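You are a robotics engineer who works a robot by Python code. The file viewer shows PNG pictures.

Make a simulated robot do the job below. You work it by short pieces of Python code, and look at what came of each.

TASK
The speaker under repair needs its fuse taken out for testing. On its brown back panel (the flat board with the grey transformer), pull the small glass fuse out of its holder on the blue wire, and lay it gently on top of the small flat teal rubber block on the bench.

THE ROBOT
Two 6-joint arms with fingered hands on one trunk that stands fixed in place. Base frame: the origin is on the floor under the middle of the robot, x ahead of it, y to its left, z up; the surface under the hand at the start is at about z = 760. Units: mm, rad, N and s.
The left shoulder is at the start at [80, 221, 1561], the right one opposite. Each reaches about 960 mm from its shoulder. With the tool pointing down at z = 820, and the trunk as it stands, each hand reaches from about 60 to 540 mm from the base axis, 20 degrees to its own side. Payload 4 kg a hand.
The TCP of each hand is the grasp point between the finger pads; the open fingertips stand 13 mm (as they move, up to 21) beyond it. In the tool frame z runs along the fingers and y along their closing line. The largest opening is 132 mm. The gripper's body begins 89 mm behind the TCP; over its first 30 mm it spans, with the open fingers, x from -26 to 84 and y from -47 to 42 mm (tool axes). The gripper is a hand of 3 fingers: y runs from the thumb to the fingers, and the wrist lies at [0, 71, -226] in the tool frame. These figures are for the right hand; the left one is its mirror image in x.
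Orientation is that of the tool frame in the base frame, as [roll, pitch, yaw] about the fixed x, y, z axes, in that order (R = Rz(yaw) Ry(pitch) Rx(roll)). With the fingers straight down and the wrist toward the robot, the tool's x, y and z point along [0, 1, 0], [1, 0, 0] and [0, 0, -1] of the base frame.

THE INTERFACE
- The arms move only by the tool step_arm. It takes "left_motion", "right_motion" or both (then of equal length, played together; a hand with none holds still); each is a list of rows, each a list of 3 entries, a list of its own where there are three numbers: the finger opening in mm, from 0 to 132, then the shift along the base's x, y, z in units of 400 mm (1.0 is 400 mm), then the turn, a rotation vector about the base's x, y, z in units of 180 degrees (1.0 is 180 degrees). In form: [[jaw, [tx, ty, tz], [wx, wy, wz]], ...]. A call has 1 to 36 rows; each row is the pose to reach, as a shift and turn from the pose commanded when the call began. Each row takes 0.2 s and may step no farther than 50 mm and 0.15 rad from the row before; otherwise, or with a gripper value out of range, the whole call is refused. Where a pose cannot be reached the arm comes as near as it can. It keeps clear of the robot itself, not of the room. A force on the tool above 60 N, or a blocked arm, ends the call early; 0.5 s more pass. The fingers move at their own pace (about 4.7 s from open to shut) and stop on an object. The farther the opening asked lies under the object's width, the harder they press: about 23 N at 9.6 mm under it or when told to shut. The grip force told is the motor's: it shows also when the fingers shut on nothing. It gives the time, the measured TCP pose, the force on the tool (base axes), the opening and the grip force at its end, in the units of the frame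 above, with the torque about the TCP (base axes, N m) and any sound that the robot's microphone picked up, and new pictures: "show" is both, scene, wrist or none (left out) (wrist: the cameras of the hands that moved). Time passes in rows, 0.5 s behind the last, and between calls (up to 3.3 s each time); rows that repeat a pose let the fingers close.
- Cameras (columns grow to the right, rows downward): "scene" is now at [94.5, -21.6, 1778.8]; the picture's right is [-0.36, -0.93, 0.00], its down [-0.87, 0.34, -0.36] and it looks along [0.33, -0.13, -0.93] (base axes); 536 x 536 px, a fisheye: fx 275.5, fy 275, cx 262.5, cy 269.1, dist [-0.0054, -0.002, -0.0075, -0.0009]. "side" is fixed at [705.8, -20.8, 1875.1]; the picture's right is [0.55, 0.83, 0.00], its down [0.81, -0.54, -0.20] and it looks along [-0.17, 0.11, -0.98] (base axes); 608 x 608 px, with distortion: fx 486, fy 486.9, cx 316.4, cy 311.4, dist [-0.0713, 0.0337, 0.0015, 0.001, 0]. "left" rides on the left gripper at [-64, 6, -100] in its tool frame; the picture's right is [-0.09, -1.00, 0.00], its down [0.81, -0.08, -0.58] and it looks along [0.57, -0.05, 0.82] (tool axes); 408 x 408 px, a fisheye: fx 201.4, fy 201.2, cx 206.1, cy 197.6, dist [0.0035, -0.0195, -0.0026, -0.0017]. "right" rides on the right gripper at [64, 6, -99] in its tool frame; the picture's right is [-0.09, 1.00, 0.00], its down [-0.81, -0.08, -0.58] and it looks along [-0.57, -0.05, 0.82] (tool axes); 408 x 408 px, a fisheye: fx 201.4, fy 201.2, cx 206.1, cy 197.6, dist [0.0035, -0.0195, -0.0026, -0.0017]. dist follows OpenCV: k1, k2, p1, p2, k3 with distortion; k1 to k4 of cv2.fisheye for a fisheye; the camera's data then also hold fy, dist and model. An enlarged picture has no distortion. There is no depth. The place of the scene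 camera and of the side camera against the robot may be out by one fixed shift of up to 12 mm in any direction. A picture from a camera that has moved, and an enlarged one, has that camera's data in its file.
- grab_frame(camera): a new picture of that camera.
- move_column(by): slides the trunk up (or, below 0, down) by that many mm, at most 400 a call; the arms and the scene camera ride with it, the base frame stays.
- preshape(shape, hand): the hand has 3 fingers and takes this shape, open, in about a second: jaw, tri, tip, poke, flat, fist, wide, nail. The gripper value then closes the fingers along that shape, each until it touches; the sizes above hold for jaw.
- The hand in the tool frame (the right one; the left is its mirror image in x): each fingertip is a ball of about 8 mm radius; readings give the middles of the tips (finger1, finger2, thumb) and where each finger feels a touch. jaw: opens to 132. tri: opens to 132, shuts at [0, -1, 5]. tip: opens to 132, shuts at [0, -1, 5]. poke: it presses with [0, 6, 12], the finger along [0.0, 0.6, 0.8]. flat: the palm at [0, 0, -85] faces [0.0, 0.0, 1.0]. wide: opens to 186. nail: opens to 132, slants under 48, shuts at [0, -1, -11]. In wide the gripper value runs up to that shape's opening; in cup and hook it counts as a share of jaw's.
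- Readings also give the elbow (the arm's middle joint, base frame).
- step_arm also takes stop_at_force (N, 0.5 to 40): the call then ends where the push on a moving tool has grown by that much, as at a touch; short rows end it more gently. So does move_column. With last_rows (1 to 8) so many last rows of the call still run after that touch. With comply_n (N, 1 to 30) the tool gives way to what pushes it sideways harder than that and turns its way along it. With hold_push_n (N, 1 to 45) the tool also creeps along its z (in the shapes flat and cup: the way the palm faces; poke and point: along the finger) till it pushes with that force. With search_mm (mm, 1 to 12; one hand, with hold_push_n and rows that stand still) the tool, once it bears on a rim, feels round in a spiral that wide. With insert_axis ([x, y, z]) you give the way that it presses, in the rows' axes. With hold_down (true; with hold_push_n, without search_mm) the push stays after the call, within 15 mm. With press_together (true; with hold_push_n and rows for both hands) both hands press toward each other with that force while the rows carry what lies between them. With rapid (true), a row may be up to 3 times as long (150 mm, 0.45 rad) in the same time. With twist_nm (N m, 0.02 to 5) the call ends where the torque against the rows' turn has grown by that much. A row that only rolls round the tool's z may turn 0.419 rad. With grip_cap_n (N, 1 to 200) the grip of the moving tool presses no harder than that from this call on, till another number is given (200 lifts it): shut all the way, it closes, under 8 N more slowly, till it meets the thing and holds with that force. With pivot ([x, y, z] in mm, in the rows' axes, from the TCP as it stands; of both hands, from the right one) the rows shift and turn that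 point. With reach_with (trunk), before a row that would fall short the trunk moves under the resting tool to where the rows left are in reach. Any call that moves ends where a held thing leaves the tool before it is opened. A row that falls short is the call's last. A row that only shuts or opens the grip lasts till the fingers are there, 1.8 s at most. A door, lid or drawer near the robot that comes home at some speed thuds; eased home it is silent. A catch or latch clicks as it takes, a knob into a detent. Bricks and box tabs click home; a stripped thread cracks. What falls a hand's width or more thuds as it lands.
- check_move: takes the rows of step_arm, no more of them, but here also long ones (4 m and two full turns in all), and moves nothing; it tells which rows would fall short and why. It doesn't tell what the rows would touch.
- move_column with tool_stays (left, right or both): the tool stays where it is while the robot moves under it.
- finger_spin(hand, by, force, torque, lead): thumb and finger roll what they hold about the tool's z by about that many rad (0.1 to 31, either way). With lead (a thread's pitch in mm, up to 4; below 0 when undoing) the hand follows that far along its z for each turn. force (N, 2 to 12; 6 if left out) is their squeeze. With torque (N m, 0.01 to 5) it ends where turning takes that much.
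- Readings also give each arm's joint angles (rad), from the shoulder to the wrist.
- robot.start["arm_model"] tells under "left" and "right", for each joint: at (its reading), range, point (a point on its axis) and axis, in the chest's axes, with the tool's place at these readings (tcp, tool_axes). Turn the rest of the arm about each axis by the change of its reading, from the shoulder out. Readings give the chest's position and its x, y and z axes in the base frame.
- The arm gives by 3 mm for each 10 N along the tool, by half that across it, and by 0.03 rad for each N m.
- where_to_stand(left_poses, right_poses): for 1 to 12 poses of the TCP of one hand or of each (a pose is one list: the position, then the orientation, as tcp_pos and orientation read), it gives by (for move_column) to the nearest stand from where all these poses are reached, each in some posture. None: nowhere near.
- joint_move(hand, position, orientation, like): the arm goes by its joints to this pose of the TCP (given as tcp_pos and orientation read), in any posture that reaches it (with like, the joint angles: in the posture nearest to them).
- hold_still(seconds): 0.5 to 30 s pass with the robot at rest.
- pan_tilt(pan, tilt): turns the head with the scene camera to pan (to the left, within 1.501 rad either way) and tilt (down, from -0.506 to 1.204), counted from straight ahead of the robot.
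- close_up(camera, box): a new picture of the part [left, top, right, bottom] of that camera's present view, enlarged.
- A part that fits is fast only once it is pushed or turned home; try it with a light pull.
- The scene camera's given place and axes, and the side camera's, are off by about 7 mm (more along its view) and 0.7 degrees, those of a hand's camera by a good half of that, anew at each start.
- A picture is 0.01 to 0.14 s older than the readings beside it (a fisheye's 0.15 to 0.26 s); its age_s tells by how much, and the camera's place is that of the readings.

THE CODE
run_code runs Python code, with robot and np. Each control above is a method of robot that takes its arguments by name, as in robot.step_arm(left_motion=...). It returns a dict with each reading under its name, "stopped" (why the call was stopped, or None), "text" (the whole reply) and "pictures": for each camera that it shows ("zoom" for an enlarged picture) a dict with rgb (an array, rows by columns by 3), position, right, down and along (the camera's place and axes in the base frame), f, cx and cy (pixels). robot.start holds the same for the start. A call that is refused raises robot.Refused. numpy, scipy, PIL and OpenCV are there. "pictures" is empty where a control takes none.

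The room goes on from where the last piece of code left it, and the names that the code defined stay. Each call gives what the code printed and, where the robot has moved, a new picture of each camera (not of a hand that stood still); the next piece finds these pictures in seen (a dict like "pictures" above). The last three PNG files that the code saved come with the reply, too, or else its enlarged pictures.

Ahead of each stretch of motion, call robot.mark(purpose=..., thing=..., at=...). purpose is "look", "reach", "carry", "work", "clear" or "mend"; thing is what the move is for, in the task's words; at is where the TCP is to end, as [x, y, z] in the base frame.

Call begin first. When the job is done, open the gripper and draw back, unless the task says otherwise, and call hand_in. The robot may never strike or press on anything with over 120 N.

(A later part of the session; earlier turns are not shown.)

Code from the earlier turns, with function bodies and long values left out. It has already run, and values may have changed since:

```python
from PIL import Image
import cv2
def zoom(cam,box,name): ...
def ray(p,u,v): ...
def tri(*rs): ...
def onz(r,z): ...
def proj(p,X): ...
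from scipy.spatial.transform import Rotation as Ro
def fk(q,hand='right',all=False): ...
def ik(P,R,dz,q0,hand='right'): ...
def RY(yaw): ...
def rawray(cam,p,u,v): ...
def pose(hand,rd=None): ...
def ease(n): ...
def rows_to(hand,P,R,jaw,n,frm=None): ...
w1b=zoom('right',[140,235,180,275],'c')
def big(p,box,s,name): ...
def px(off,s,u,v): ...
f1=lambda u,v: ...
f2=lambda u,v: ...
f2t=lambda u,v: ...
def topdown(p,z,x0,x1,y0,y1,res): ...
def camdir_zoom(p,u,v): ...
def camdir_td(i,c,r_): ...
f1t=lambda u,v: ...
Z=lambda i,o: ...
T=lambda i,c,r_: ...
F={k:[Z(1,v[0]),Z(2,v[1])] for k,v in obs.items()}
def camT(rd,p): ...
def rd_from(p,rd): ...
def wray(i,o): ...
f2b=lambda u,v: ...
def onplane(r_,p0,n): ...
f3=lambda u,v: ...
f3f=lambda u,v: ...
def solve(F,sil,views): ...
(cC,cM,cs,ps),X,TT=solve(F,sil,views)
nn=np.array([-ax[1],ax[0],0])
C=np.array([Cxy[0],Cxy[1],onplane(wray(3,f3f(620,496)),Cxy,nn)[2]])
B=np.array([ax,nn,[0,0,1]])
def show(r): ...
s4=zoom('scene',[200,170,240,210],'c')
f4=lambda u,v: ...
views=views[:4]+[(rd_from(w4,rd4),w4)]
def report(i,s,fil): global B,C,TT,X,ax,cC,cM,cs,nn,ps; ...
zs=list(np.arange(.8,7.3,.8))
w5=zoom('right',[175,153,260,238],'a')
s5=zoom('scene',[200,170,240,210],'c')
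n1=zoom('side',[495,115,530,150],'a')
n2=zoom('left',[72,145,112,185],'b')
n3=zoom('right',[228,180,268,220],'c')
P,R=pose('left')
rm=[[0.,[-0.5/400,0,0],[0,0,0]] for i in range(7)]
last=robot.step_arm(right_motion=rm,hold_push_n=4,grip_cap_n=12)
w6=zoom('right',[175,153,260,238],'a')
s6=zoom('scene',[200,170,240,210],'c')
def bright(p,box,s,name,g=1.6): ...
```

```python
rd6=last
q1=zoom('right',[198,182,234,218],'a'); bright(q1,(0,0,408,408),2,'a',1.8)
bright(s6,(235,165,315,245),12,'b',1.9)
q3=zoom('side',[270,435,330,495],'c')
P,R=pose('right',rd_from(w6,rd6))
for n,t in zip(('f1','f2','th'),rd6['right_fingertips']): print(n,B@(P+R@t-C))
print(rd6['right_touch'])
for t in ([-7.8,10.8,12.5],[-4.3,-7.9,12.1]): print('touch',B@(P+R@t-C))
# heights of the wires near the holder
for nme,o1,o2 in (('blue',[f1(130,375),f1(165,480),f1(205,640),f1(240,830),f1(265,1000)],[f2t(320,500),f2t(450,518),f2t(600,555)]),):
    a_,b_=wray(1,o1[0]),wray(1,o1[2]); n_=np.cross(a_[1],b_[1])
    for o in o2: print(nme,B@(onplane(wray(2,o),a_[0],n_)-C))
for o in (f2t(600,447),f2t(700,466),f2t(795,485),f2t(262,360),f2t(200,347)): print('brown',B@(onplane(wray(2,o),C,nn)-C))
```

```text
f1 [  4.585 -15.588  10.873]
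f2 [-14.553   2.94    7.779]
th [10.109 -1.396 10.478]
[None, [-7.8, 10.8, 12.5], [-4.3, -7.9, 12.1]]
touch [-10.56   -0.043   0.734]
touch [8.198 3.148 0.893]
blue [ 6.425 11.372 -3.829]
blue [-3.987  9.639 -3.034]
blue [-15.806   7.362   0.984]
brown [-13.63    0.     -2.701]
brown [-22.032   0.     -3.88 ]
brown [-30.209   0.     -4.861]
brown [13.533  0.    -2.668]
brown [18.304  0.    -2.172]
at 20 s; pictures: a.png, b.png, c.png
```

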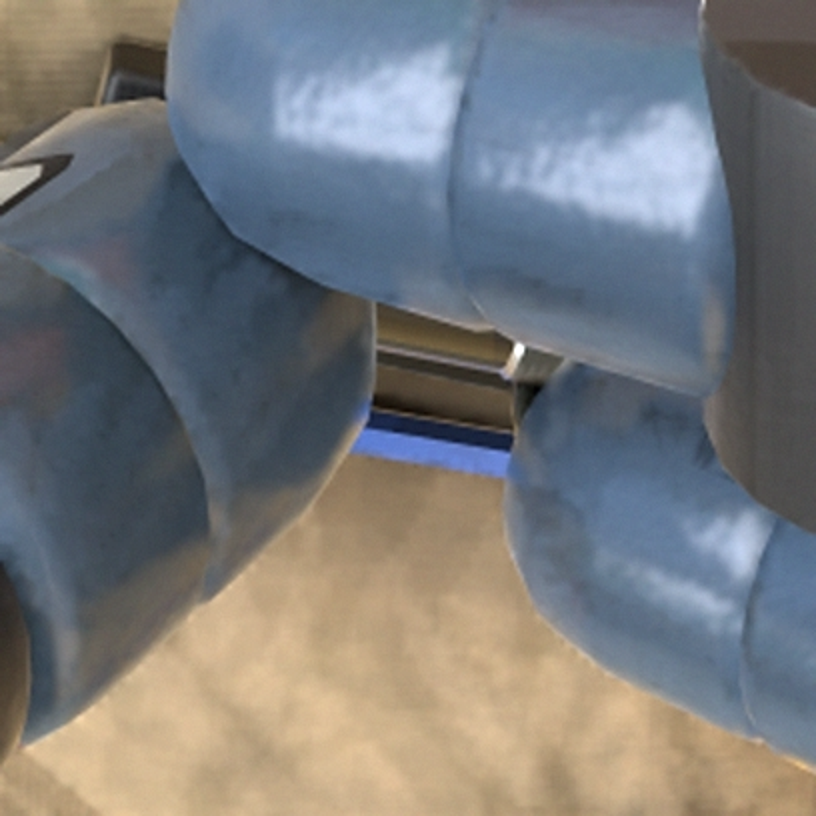

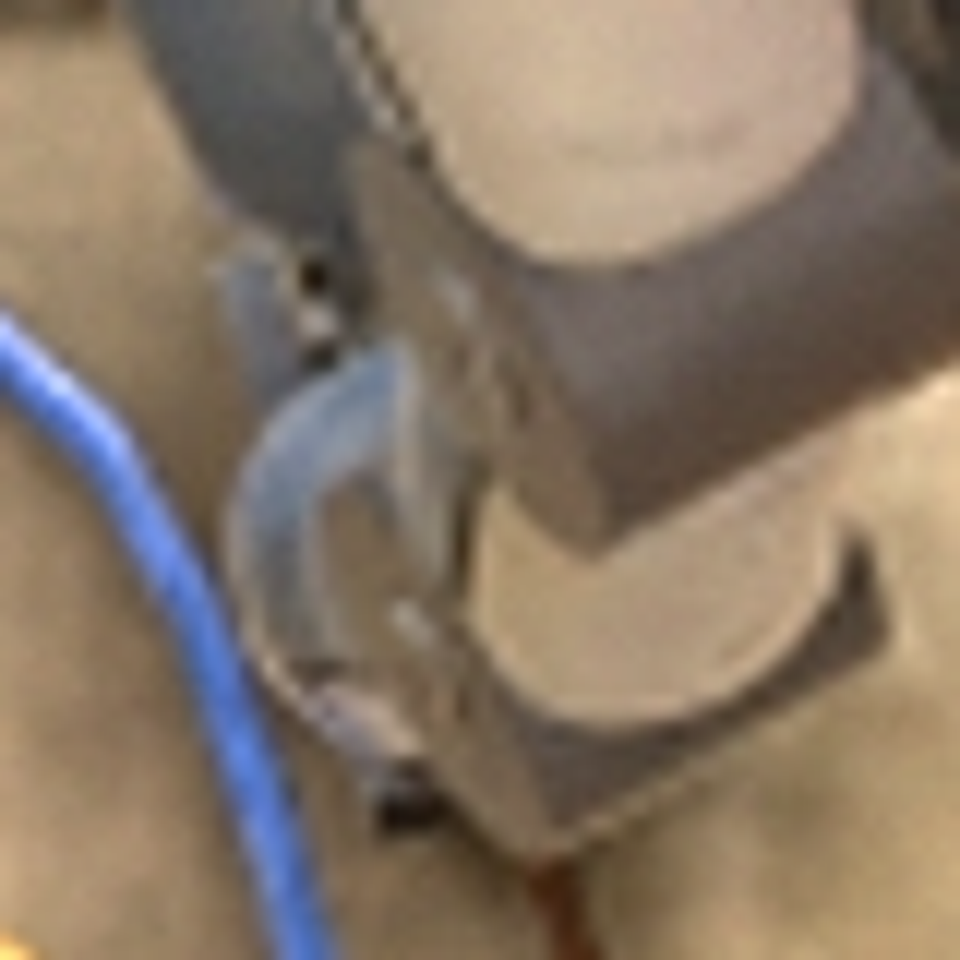

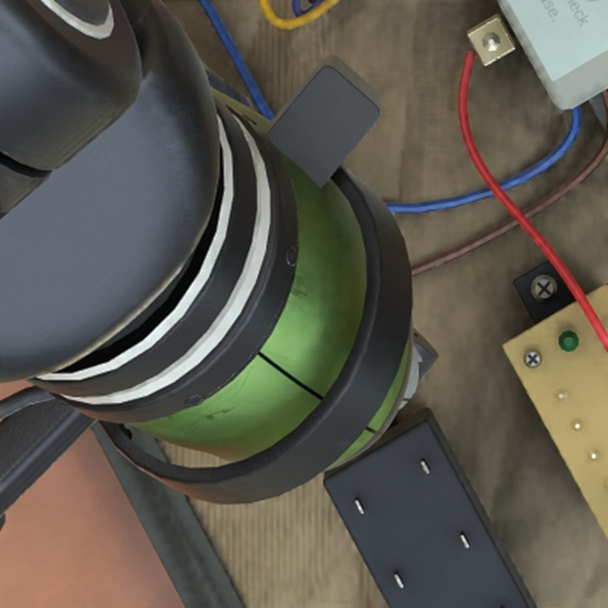

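```python
tgt=[730,-116,862]
robot.mark(purpose="mend",thing="glass fuse",at=tgt)
P0,R0=pose('right',rd_from(w6,rd6))
w=Ro.from_matrix(RY(-.074)@R0.T).as_rotvec()
rm=[[24.,[0,0,z/400],[0,0,0]] for z in (0.3,1,3,8,16)]
for s in ease(13): rm.append([24.,[(tgt[0]-P0[0])*s/400,(tgt[1]-P0[1])*s/400,(16+(tgt[2]-P0[2]-16)*min(1,np.sqrt(s)))/400],(w*s/np.pi).tolist()])
ck=robot.check_move(right_motion=rm)['text'];print(ck)
if ck.startswith('every'):
    last=robot.step_arm(right_motion=rm); show(last)
    last=robot.preshape(shape='nail',hand='right'); show(last)
    w7=zoom('right',[160,105,240,185],'a')
```

```text
every row is in reach
right fingertips at the last pose, as now bent (base frame): [[741.0, -120.0, 857.0], [717.0, -129.0, 854.0], [730.0, -109.0, 856.0]]
time: 25.6
right_tcp_pos: [728.2, -116.8, 859.2]
right_orientation: [3.132, 0.006, -0.07]
right_contact_force: [-0.4, 0.2, -0.4]
right_ft_torque: [0.0, 0.01, -0.01]
right_opening: 23.9
right_grasp_force: 0.1
right_shape: tip
right_fingertips: [[11.7, 20.4, 5.2], [-11.4, 19.6, 5.4], [-0.5, -20.4, 4.5]]
right_joint angles: [-0.054, 0.838, 0.0, 0.695, 0.689, -1.466, 1.646]
right_elbow: [387.2, -202.6, 1137.0]
right joints allow a turn about the tool's z of: [1.222, -0.175]
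time: 26.5
right_tcp_pos: [728.3, -116.9, 859.4]
right_orientation: [3.132, 0.006, -0.072]
right_contact_force: [0.6, 0.0, 0.2]
right_ft_torque: [-0.02, -0.03, 0.0]
right_opening: 130.9
right_grasp_force: 0.0
right_shape: nail
right_fingertips: [[12.1, 72.2, 5.9], [-12.0, 71.0, 5.5], [0.2, -74.0, 4.2]]
right_joint angles: [-0.054, 0.84, 0.0, 0.693, 0.689, -1.466, 1.646]
right_elbow: [387.2, -202.6, 1137.0]
at 27 s; pictures: scene, right, side, a.png
```

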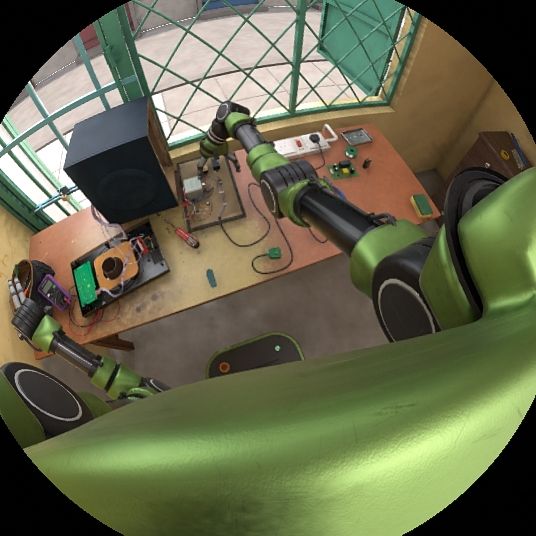

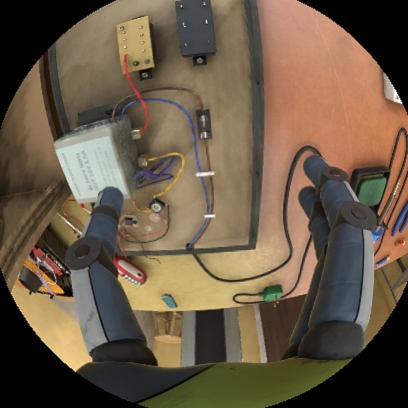

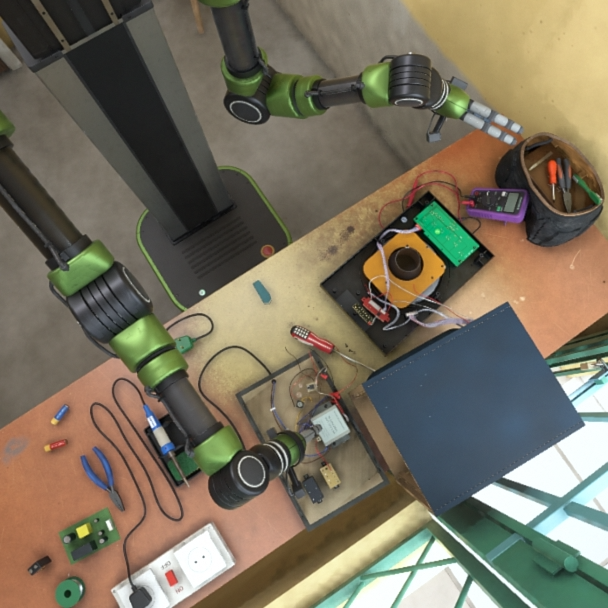

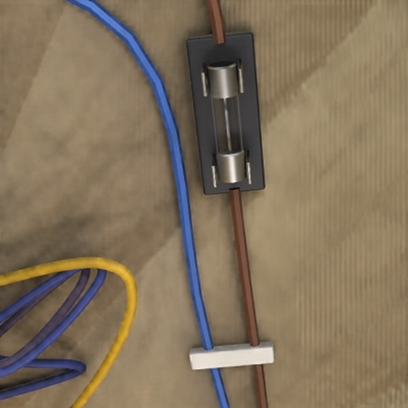

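```python
rd7=last
w7=zoom('right',[183,102,227,146],'a'); bright(w7,(50,0,358,408),3,'a',1.4)
z7=zoom('side',[282,440,306,464],'b')
w7b=zoom('right',[150,282,190,322],'c'); big(w7b,(0,0,408,408),2,'c')
print(rd_from(w7,rd7))
for dz in (-290,-310,-330,-350):
    print(dz,*ik([752,-116,772],RY(-.074),dz,last['right_joint angles']),*ik([425,28,760],RY(0),dz,[-.5,0,0,2,.5,-1.6,2.2]))
```

```text
{'right_tcp_pos': array([ 729.68 , -115.204,  858.961]), 'right_orientation': array([ 3.134,  0.005, -0.073]), 'right_fingertips': [[12.1, 72.2, 5.9], [-12.0, 71.0, 5.5], [0.2, -74.0, 4.2]]}
-290 [-0.053  1.082  0.     0.211  0.729 -1.277  1.484] 0.5153492001560982 [-0.479  0.049  0.     1.889  0.607 -1.57   2.166] 6.614290021161369e-13
-310 [-0.053  0.977  0.     0.484  0.703 -1.406  1.598] 5.419026554889101e-12 [-0.479  0.064  0.     1.932  0.608 -1.617  2.199] 6.312042010192405e-13
-330 [-0.053  0.949  0.     0.6    0.695 -1.472  1.654] 2.9399440854817796e-13 [-0.479  0.082  0.     1.972  0.61  -1.665  2.232] 1.5586021183055914e-12
-350 [-0.053  0.936  0.     0.682  0.692 -1.526  1.699] 2.886911472305044e-11 [-0.479  0.104  0.     2.009  0.614 -1.713  2.266] 2.2766570565364604e-12
at 27 s; pictures: a.png, b.png, c.png
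```

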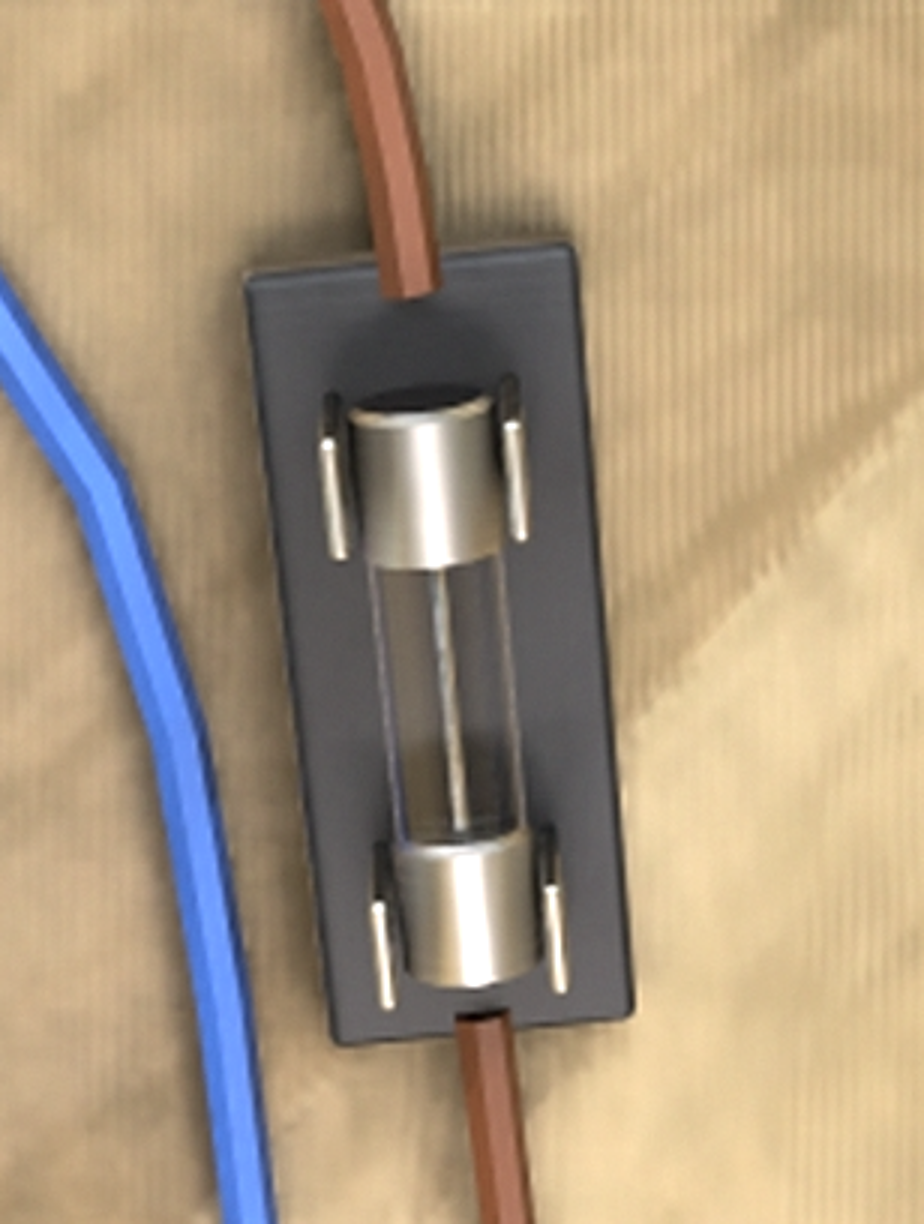

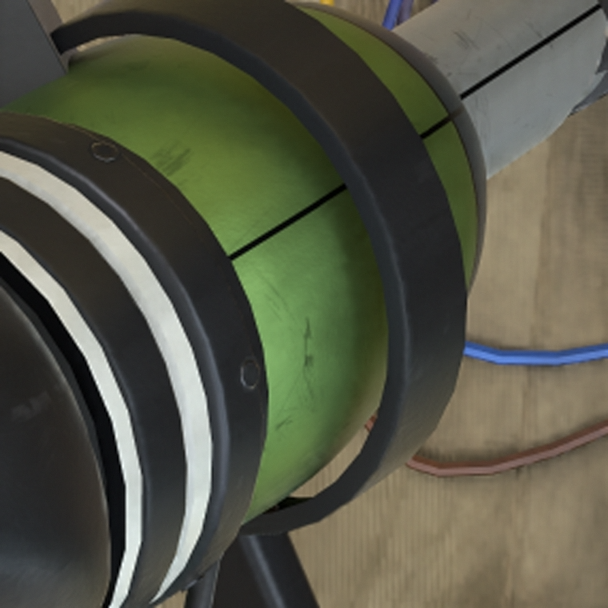

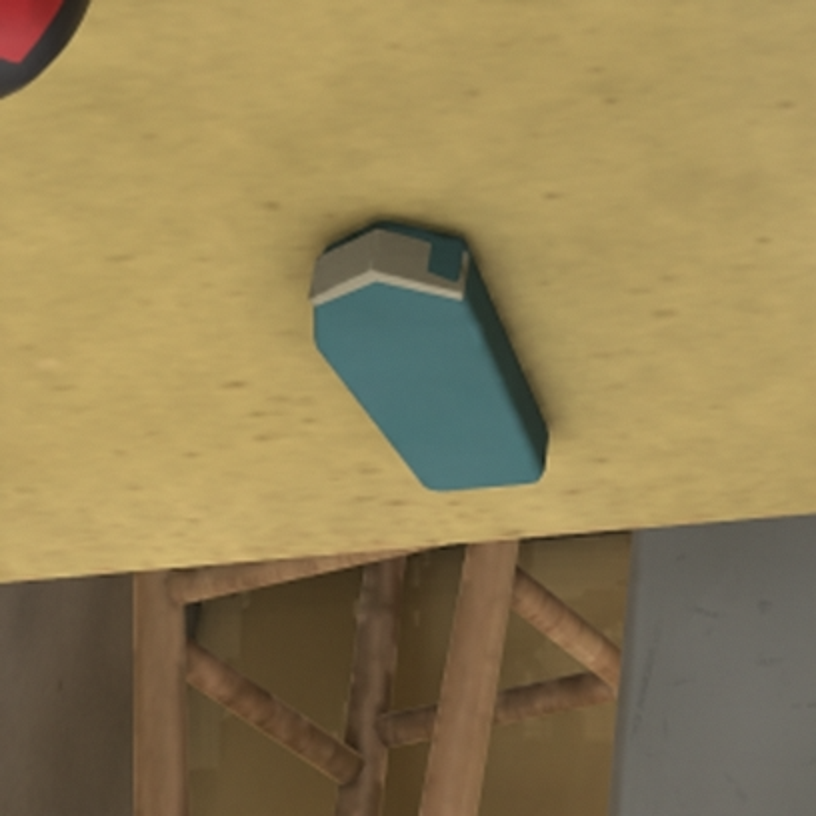

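```python
f7=lambda u,v:(w7,)+px((50,0),3,u,v)
add={'b++':(244,280),'b+-':(577,249),'b--':(636,1018),'b-+':(333,1047),'c+-o':(513,425),'c+-i':(521,537),'c++o':(328,442),'c++i':(340,555),'c--i':(552,888),'c--o':(560,989),'c-+i':(378,905),'c-+o':(388,1005)}
for k,uv in add.items(): F[k]=[o for o in F[k] if o[0]!=5]+[Z(5,f7(*uv))]
f7b=lambda u,v:(w7b,)+px((0,0),2,u,v)
F['Btip']=[Z(1,(w1b,167,121)),Z(5,f7b(373,270))]; F['Bw']=[Z(1,(w1b,217,140)),Z(5,f7b(464,299))]
F['Bc1']=[Z(1,(w1b,267,273)),Z(5,f7b(541,481))]; F['Bc2']=[Z(1,(w1b,207,279)),Z(5,f7b(427,489))]; F['Bc3']=[Z(1,(w1b,140,173)),Z(5,f7b(315,342))]
F['fil']=[Z(3,f3f(468,466)),Z(4,f4(473,596)),Z(2,f2b(405,473)),Z(5,f7(437,549))]
views=views[:5]+[(rd_from(w7,rd7),w7)]
report(4,s4,f4(570,614))
for k in X:
    if k[0] in 'bc' or k=='fil': print(k,B@(X[k]-C))
    if k[0]=='B': print(k,X[k])
robot.mark(purpose="reach",thing="glass fuse",at=[751,-116.5,800])
last=robot.move_column(by=-125,tool_stays='both'); show(last)
rm=rows_to('right',[751,-116.5,802],RY(-.074),16,19)
# sink only once the thumb has drawn in from over the transformer
P0,_=pose('right')
for i,row in enumerate(rm):
    s=np.clip((i+1-4)/15,0,1); row[1][2]=(802-P0[2])*(3*s*s-2*s**3)/400
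print(robot.check_move(right_motion=rm+rows_to('right',[751,-116.5,770],RY(-.074),16,1)+rows_to('right',[751,-116.5,830],RY(-.074),16,1)+rows_to('right',[420,25,830],RY(0),16,5)+rows_to('right',[420,25,760],RY(0),16,1))['text'])
```

```text
cost 36.45114913628652 cam [ 2.093 -3.898  3.909] [0.504 3.572 1.029] r [8.189 9.021]
poses [[-0.029 -0.254  0.144 -0.    -0.    -0.   ]
 [ 1.163  0.22   0.211  0.001 -0.001 -0.001]
 [ 0.09   0.219  0.071 -0.     0.     0.003]
 [-0.77   0.057 -0.666 -0.    -0.    -0.001]
 [ 0.206  0.542 -0.151  0.     0.    -0.   ]
 [-0.387 -2.14   0.227 -0.     0.    -0.   ]]
centre [ 751.09  -115.792  785.89 ] pitch 16.011229455032105 th -0.07250629136111354 base 777.8769586936663 loop [ 708.834 -222.211  761.606]
[ 751.09  -115.792  781.078]
4 [12.044 19.189  4.911] [-10.757 -23.88    7.03 ]
4 [-12.037  19.357   5.477] [-19.222  -1.333   6.543]
4 [ -0.03  -20.266   4.016] [22.129  1.055  7.364]
b++ [13.873  5.848 -3.353]
b+- [13.898 -5.918 -2.955]
b-- [-13.845  -5.905  -3.077]
b-+ [-13.982   5.875  -3.419]
c+-o [ 9.926 -3.229  4.758]
c+-i [ 6.07  -3.189  4.754]
c++o [9.947 3.203 4.858]
c++i [6.08  3.215 4.852]
c--i [-6.077 -3.211  4.802]
c--o [-9.923 -3.211  4.842]
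c-+i [-6.087  3.209  4.821]
c-+o [-9.935  3.213  4.809]
Btip [436.945  18.563 767.191]
Bw [428.793   8.3   767.909]
Bc1 [374.53   12.187 767.288]
Bc2 [374.606  29.121 767.039]
Bc3 [419.391  31.955 767.035]
fil [ 4.592 -0.088  0.34 ]
time: 29.1
right_tcp_pos: [729.4, -116.5, 860.7]
right_orientation: [3.132, 0.006, -0.07]
right_contact_force: [0.2, -0.6, -0.1]
right_ft_torque: [0.03, 0.02, -0.02]
right_opening: 131.9
right_grasp_force: 0.1
right_shape: nail
right_fingertips: [[11.9, 74.2, 4.7], [-11.9, 73.4, 5.0], [-0.7, -74.9, 4.6]]
right_joint angles: [-0.054, 0.852, 0.0, 1.037, 0.696, -1.74, 1.873]
right_elbow: [388.4, -204.7, 1019.1]
every row is in reach
right fingertips at the last pose, as now bent (base frame): [[432.0, -49.0, 754.0], [408.0, -49.0, 754.0], [420.0, 100.0, 755.0]]
at 29 s; pictures: scene, side, a.png
```

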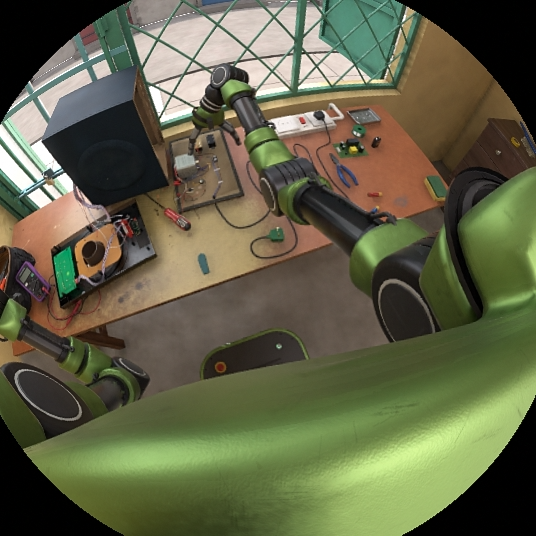

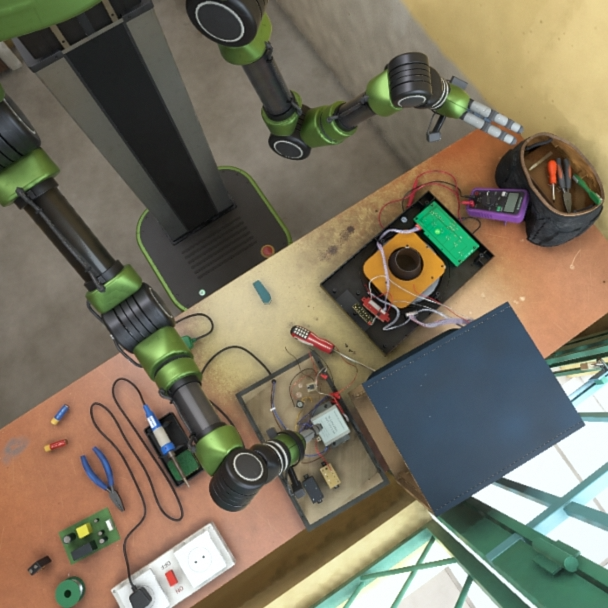

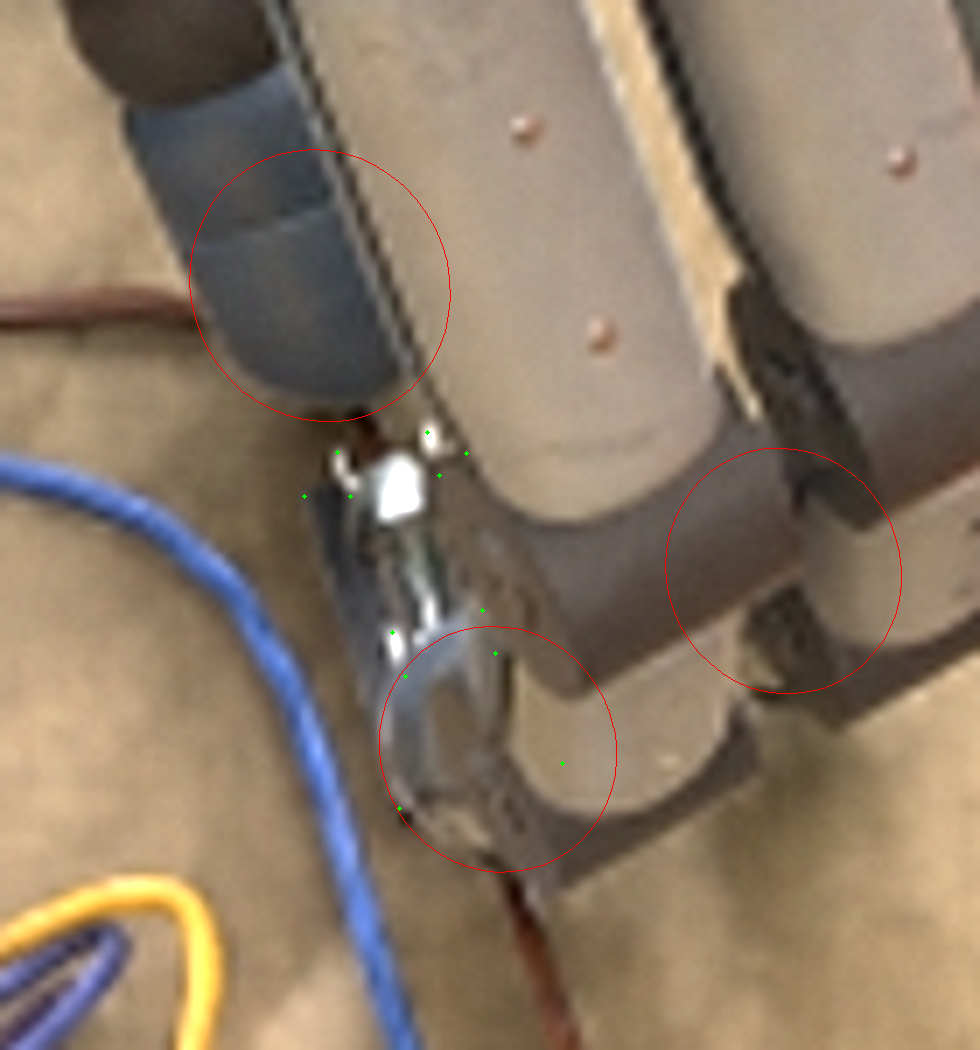

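```python
robot.mark(purpose="reach",thing="glass fuse",at=[751,-116.5,802])
last=robot.step_arm(right_motion=rm); show(last)
rd8=last
w8=zoom('right',[160,140,280,260],'a'); bright(w8,(0,0,408,408),3,'a',1.5)
print(rd_from(w8,rd8))
s8=zoom('scene',[190,135,230,175],'b'); bright(s8,(100,100,436,436),3,'b',1.5)
```

```text
time: 35.5
right_tcp_pos: [750.8, -116.5, 801.1]
right_orientation: [-3.138, -0.003, -0.072]
right_contact_force: [0.1, 0.2, -0.4]
right_ft_torque: [0.0, -0.01, 0.01]
right_opening: 15.7
right_grasp_force: 0.0
right_shape: nail
right_fingertips: [[11.9, 15.6, -11.1], [-12.0, 16.6, -10.2], [0.1, -17.9, -11.8]]
right_joint angles: [-0.047, 0.915, 0.0, 0.742, 0.696, -1.555, 1.714]
right_elbow: [403.7, -204.9, 1038.9]
right joints allow a turn about the tool's z of: [1.222, -0.349]
{'right_tcp_pos': array([ 751.98 , -117.445,  800.857]), 'right_orientation': array([-3.139, -0.004, -0.071]), 'right_fingertips': [[11.9, 15.6, -11.1], [-12.0, 16.6, -10.2], [0.1, -17.9, -11.8]]}
at 35 s; pictures: scene, right, side, a.png, b.png
```

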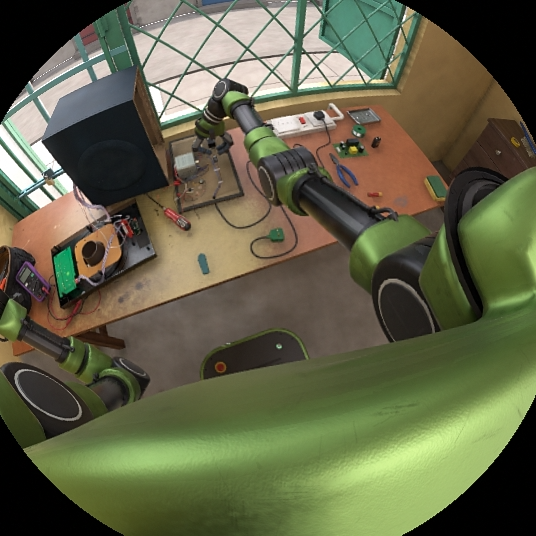

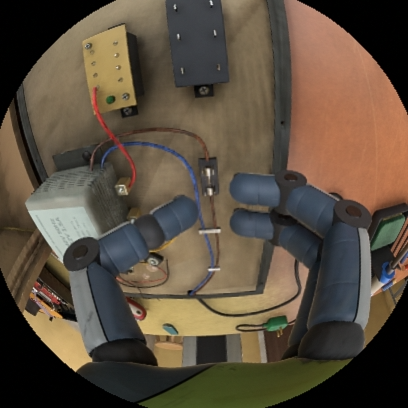

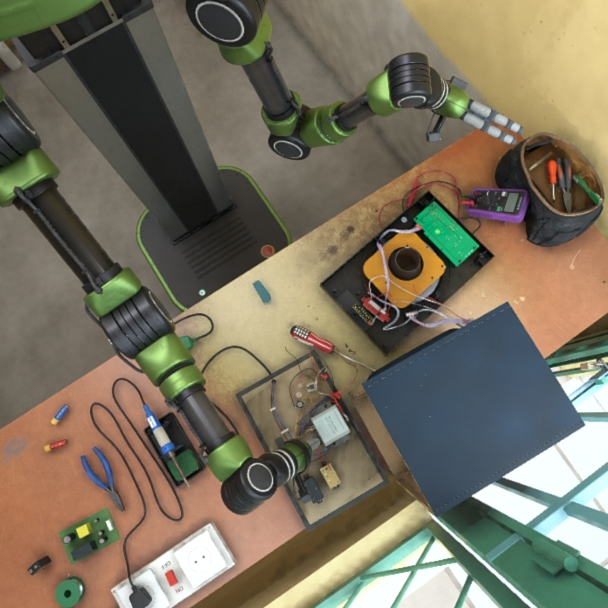

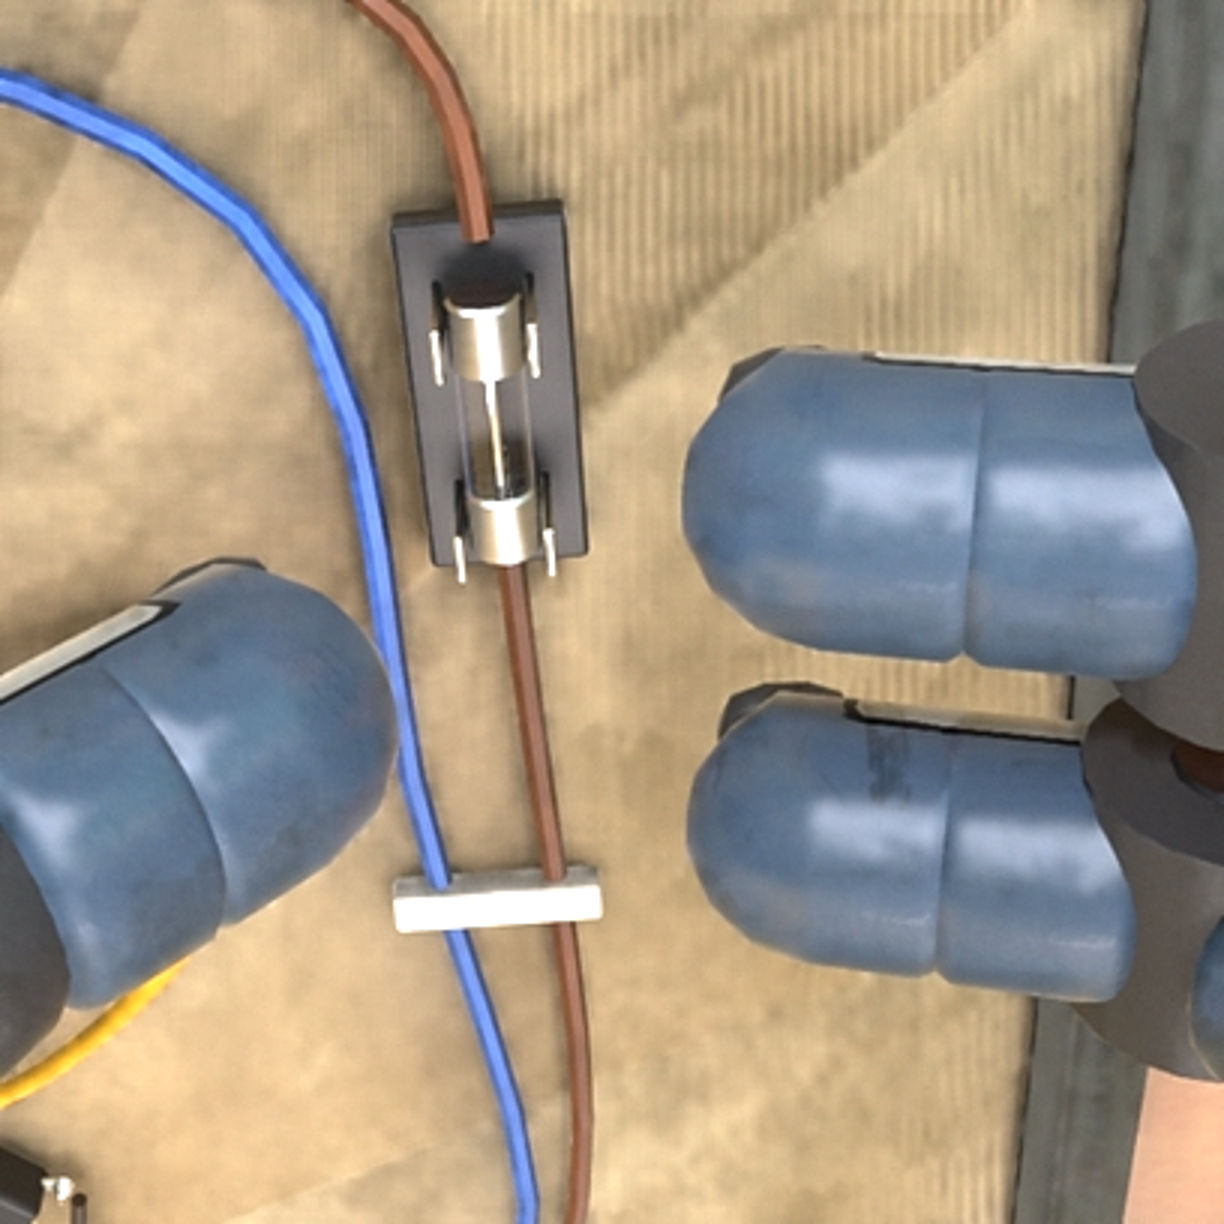

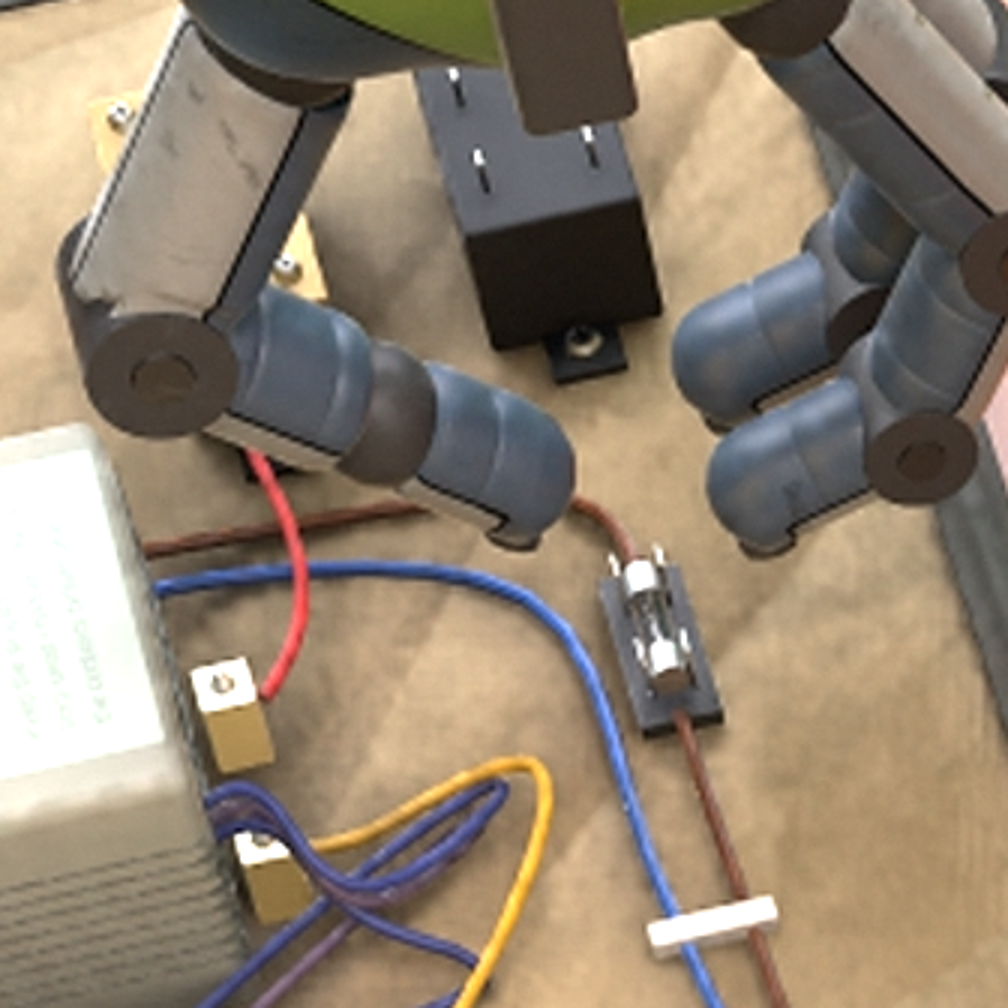

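```python
f8=lambda u,v:(w8,)+px((0,0),3,u,v)
add={'b++':(391,227),'b+-':(565,212),'b--':(589,553),'b-+':(432,566),'c+-o':(532,325),'c+-i':(536,375),'c++o':(435,333),'c++i':(440,384),'c--i':(549,532),'c--o':(553,573),'c-+i':(458,539),'c-+o':(462,581)}
for k,uv in add.items(): F[k]=[o for o in F[k] if o[0]!=6]+[Z(6,f8(*uv))]
views=views[:6]+[(rd_from(w8,rd8),w8)]
report(4,s4,f4(570,614))
tips=[ps[6][0]+ps[6][1]@np.array(t) for t in ([12,16.2,-10.7],[-12,16.2,-10.7],[0,-17.3,-11.7])]
for t in tips: print(B@(t-C))
fs=lambda u,v:px((100,100),3,u,v)
sc={'c++o':(612,556),'c+-o':(658,547),'b-+':(641,727),'b--':(721,712),'b++':(599,579),'b+-':(679,565)}
shs=np.array([np.array(fs(*uv))-proj(s8,X[k]) for k,uv in sc.items()]);print(shs);sh8=shs.mean(0)
def wcam(i,p): return dict(p,position=cs[i][0],right=cs[i][1][:,0],down=cs[i][1][:,1],along=cs[i][1][:,2])
def overlay(p,box,k,name,balls,sh=(0,0),pts=(),g=1.5):
    im=np.array(Image.fromarray(p['rgb']).crop(box).resize(((box[2]-box[0])*k,(box[3]-box[1])*k),Image.BICUBIC)); im=np.clip(im*g,0,255).astype(np.uint8)
    pp=lambda Y: tuple(int(round(v)) for v in (proj(p,Y)+sh-np.array(box[:2])+.5)*k-.5)
    for kk in X:
        if kk[0] in 'bc': cv2.circle(im,pp(X[kk]),2,(0,255,0),-1)
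    for Y in pts: cv2.circle(im,pp(Y),3,(255,255,0),-1)
    for Y,rr in zip(balls,(8.1,8.1,9)):
        v=Y-p['position'];v/=np.linalg.norm(v);e1=np.cross(v,[0,0,1]);e1/=np.linalg.norm(e1);e2=np.cross(v,e1)
        cv2.polylines(im,[np.array([pp(Y+rr*(e1*np.cos(q)+e2*np.sin(q))) for q in np.linspace(0,6.28,50)])],True,(255,0,0),1); cv2.circle(im,pp(Y),2,(255,0,0),-1)
    Image.fromarray(im).save(name+'.png')
overlay(s8,(235,190,385,355),7,'a',tips,sh8)
w8n=zoom('right',[170,162,256,248],'b')
overlay(wcam(6,w8n),(0,0,408,408),3,'b',tips)
```

```text
cost 41.23306210594877 cam [ 2.057 -3.742  3.99 ] [2.26 3.45 1.2 ] r [8.219 8.999]
poses [[-0.063 -0.212  0.139 -0.    -0.    -0.   ]
 [ 1.1    0.292  0.375  0.001 -0.001 -0.   ]
 [ 0.135  0.221 -0.003 -0.     0.     0.003]
 [-0.611  0.04  -0.769 -0.    -0.    -0.001]
 [ 0.39   0.519 -0.299  0.    -0.    -0.   ]
 [-0.083 -1.899  0.185 -0.    -0.    -0.   ]
 [-0.606 -0.078  0.153 -0.     0.001 -0.001]]
centre [ 751.178 -115.362  785.111] pitch 16.087122825115408 th -0.07172874083610042 base 776.9721980674134 loop [ 708.738 -222.235  760.474]
[ 751.178 -115.362  780.267]
4 [12.046 19.186  4.92 ] [-10.639 -24.319   7.682]
4 [-12.036  19.347   5.489] [-19.084  -1.764   7.189]
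4 [ -0.033 -20.266   4.005] [22.257  0.599  8.044]
[ 12.319 -18.363  31.447]
[-11.68  -18.37   31.367]
[ 0.306 15.132 32.483]
[[-14.839 -25.1  ]
 [-14.105 -25.102]
 [-15.115 -26.121]
 [-15.142 -23.985]
 [-14.238 -26.718]
 [-13.866 -24.688]]
at 35 s; pictures: a.png, b.png
```

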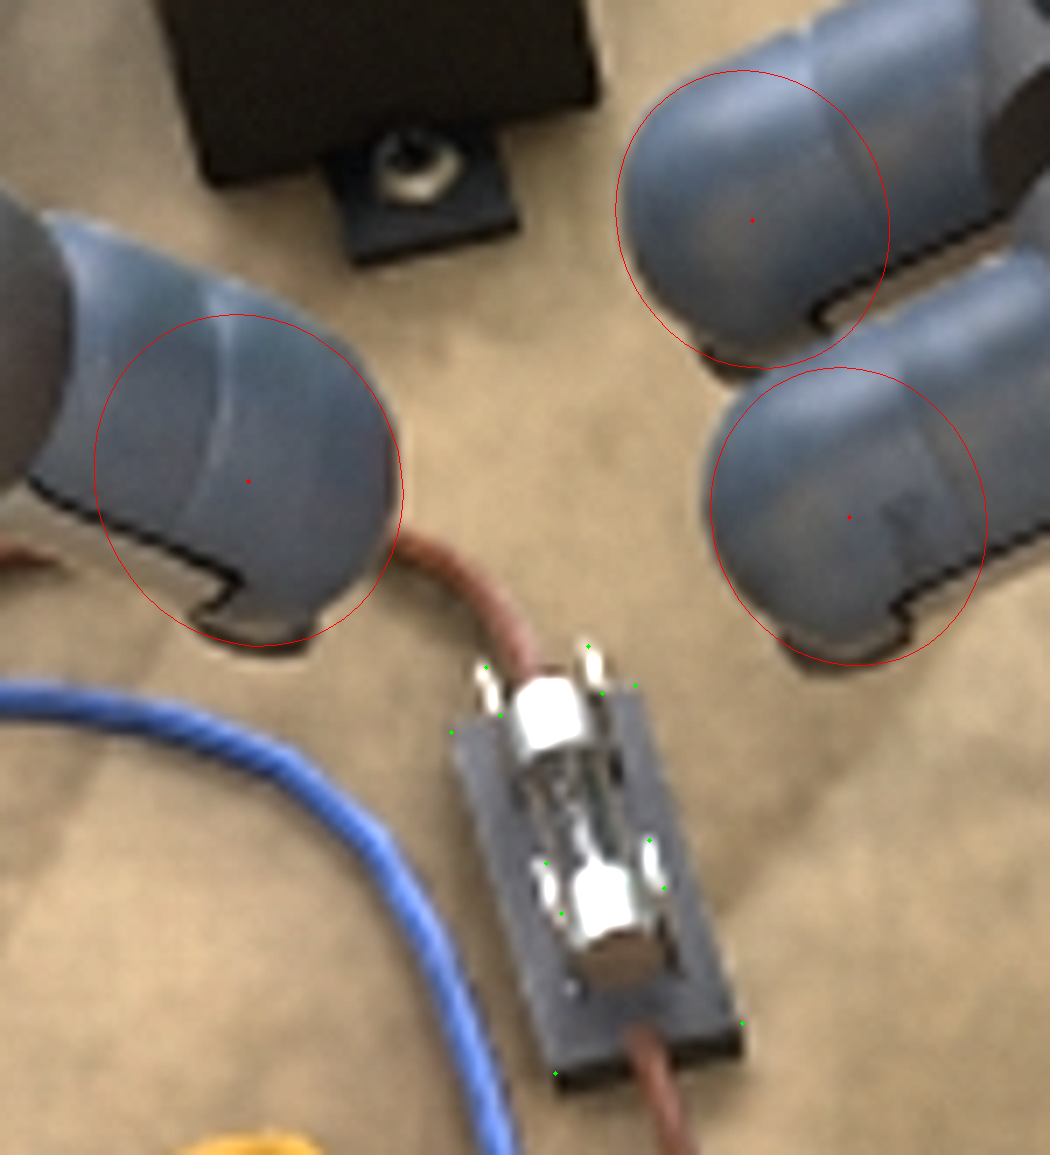

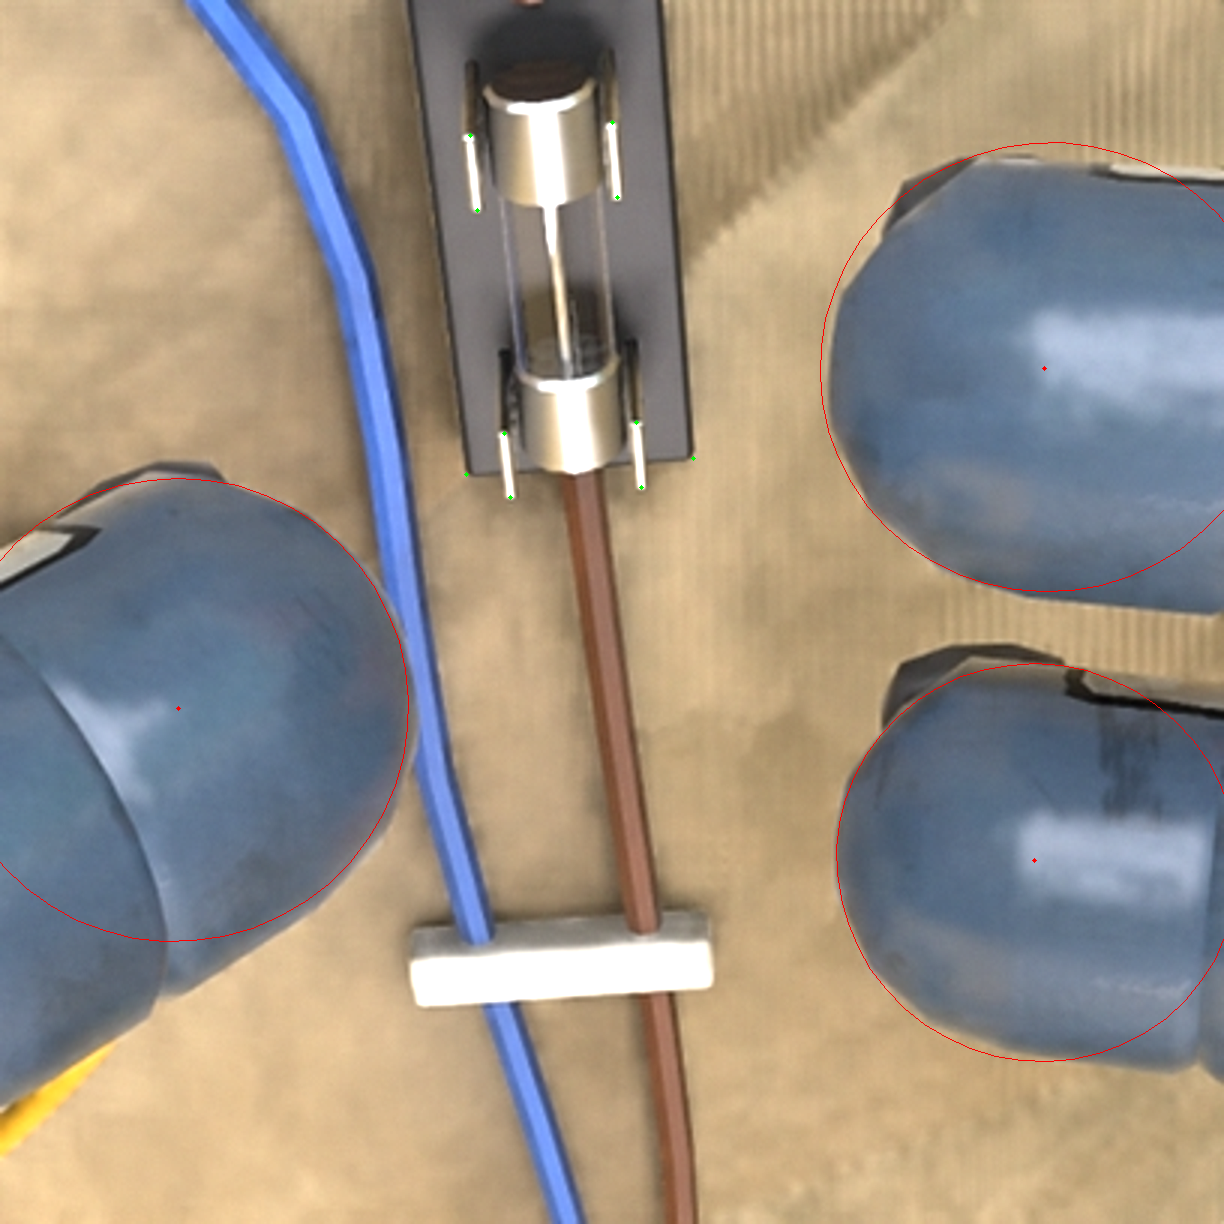

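```python
Rg=RY(-.072)@Ro.from_rotvec([.15,0,0]).as_matrix()
G=C-Rg@[0,-.25,-4.9]; print(G,ik(G-[0,0,3],Rg,-325,last['right_joint angles']))
robot.mark(purpose="reach",thing="glass fuse",at=(G+[0,0,8]).tolist())
rm=rows_to('right',G+[0,0,8],Rg,5,7,frm=ps[6])
ck=robot.check_move(right_motion=rm+rows_to('right',G-[0,0,4],Rg,5,1,frm=ps[6]))['text'];print(ck)
if ck.startswith('every'):
    last=robot.step_arm(right_motion=rm); show(last)
    rd9=last; w9=zoom('right',[170,162,256,248],'b'); s9=zoom('scene',[190,135,230,175],'a'); print(rd_from(w9,rd9))
    def camfix(p,rd,dP=(0,0,0)):
        P,R=pose('right',rd_from(p,rd)); P=P+dP; M=R@cM
        return dict(p,position=P+R@cC,right=M[:,0],down=M[:,1],along=M[:,2]),P,R
    wc,P,R=camfix(w9,rd9); tips=[P+R@t for t in rd9['right_fingertips']]
    for t in tips: print(B@(t-C))
    overlay(s9,(245,210,395,360),7,'a',tips,sh8); overlay(wc,(0,0,408,408),3,'b',tips)
```

```text
[ 751.213 -114.878  775.385] (array([-0.006,  0.94 ,  0.   ,  0.564,  0.851, -1.469,  1.572]), np.float64(9.44521592906481e-13))
every row is in reach
right fingertips at the last pose, as now bent (base frame): [[761.0, -133.0, 780.0], [737.0, -131.0, 780.0], [752.0, -99.0, 786.0]]
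time: 37.4
right_tcp_pos: [750.0, -112.8, 783.7]
right_orientation: [-2.988, 0.0, -0.075]
right_contact_force: [0.0, -1.1, -0.1]
right_ft_torque: [0.0, 0.0, 0.0]
right_opening: 5.2
right_grasp_force: 0.1
right_shape: nail
right_fingertips: [[12.5, 10.1, -11.7], [-12.2, 10.0, -11.3], [0.4, -11.8, -12.4]]
right_joint angles: [-0.003, 0.901, 0.0, 0.675, 0.85, -1.515, 1.627]
right_elbow: [400.5, -220.2, 1032.6]
right joints allow a turn about the tool's z of: [1.222, -0.175]
{'right_tcp_pos': array([ 749.428, -114.282,  783.23 ]), 'right_orientation': array([-2.989, -0.   , -0.077]), 'right_fingertips': [[12.5, 10.1, -11.7], [-12.2, 10.0, -11.3], [0.4, -11.8, -12.4]]}
[ 10.612 -10.878  12.99 ]
[-14.086 -10.59   12.601]
[-1.377 10.721 17.017]
at 37 s; pictures: scene, right, side, a.png, b.png
```

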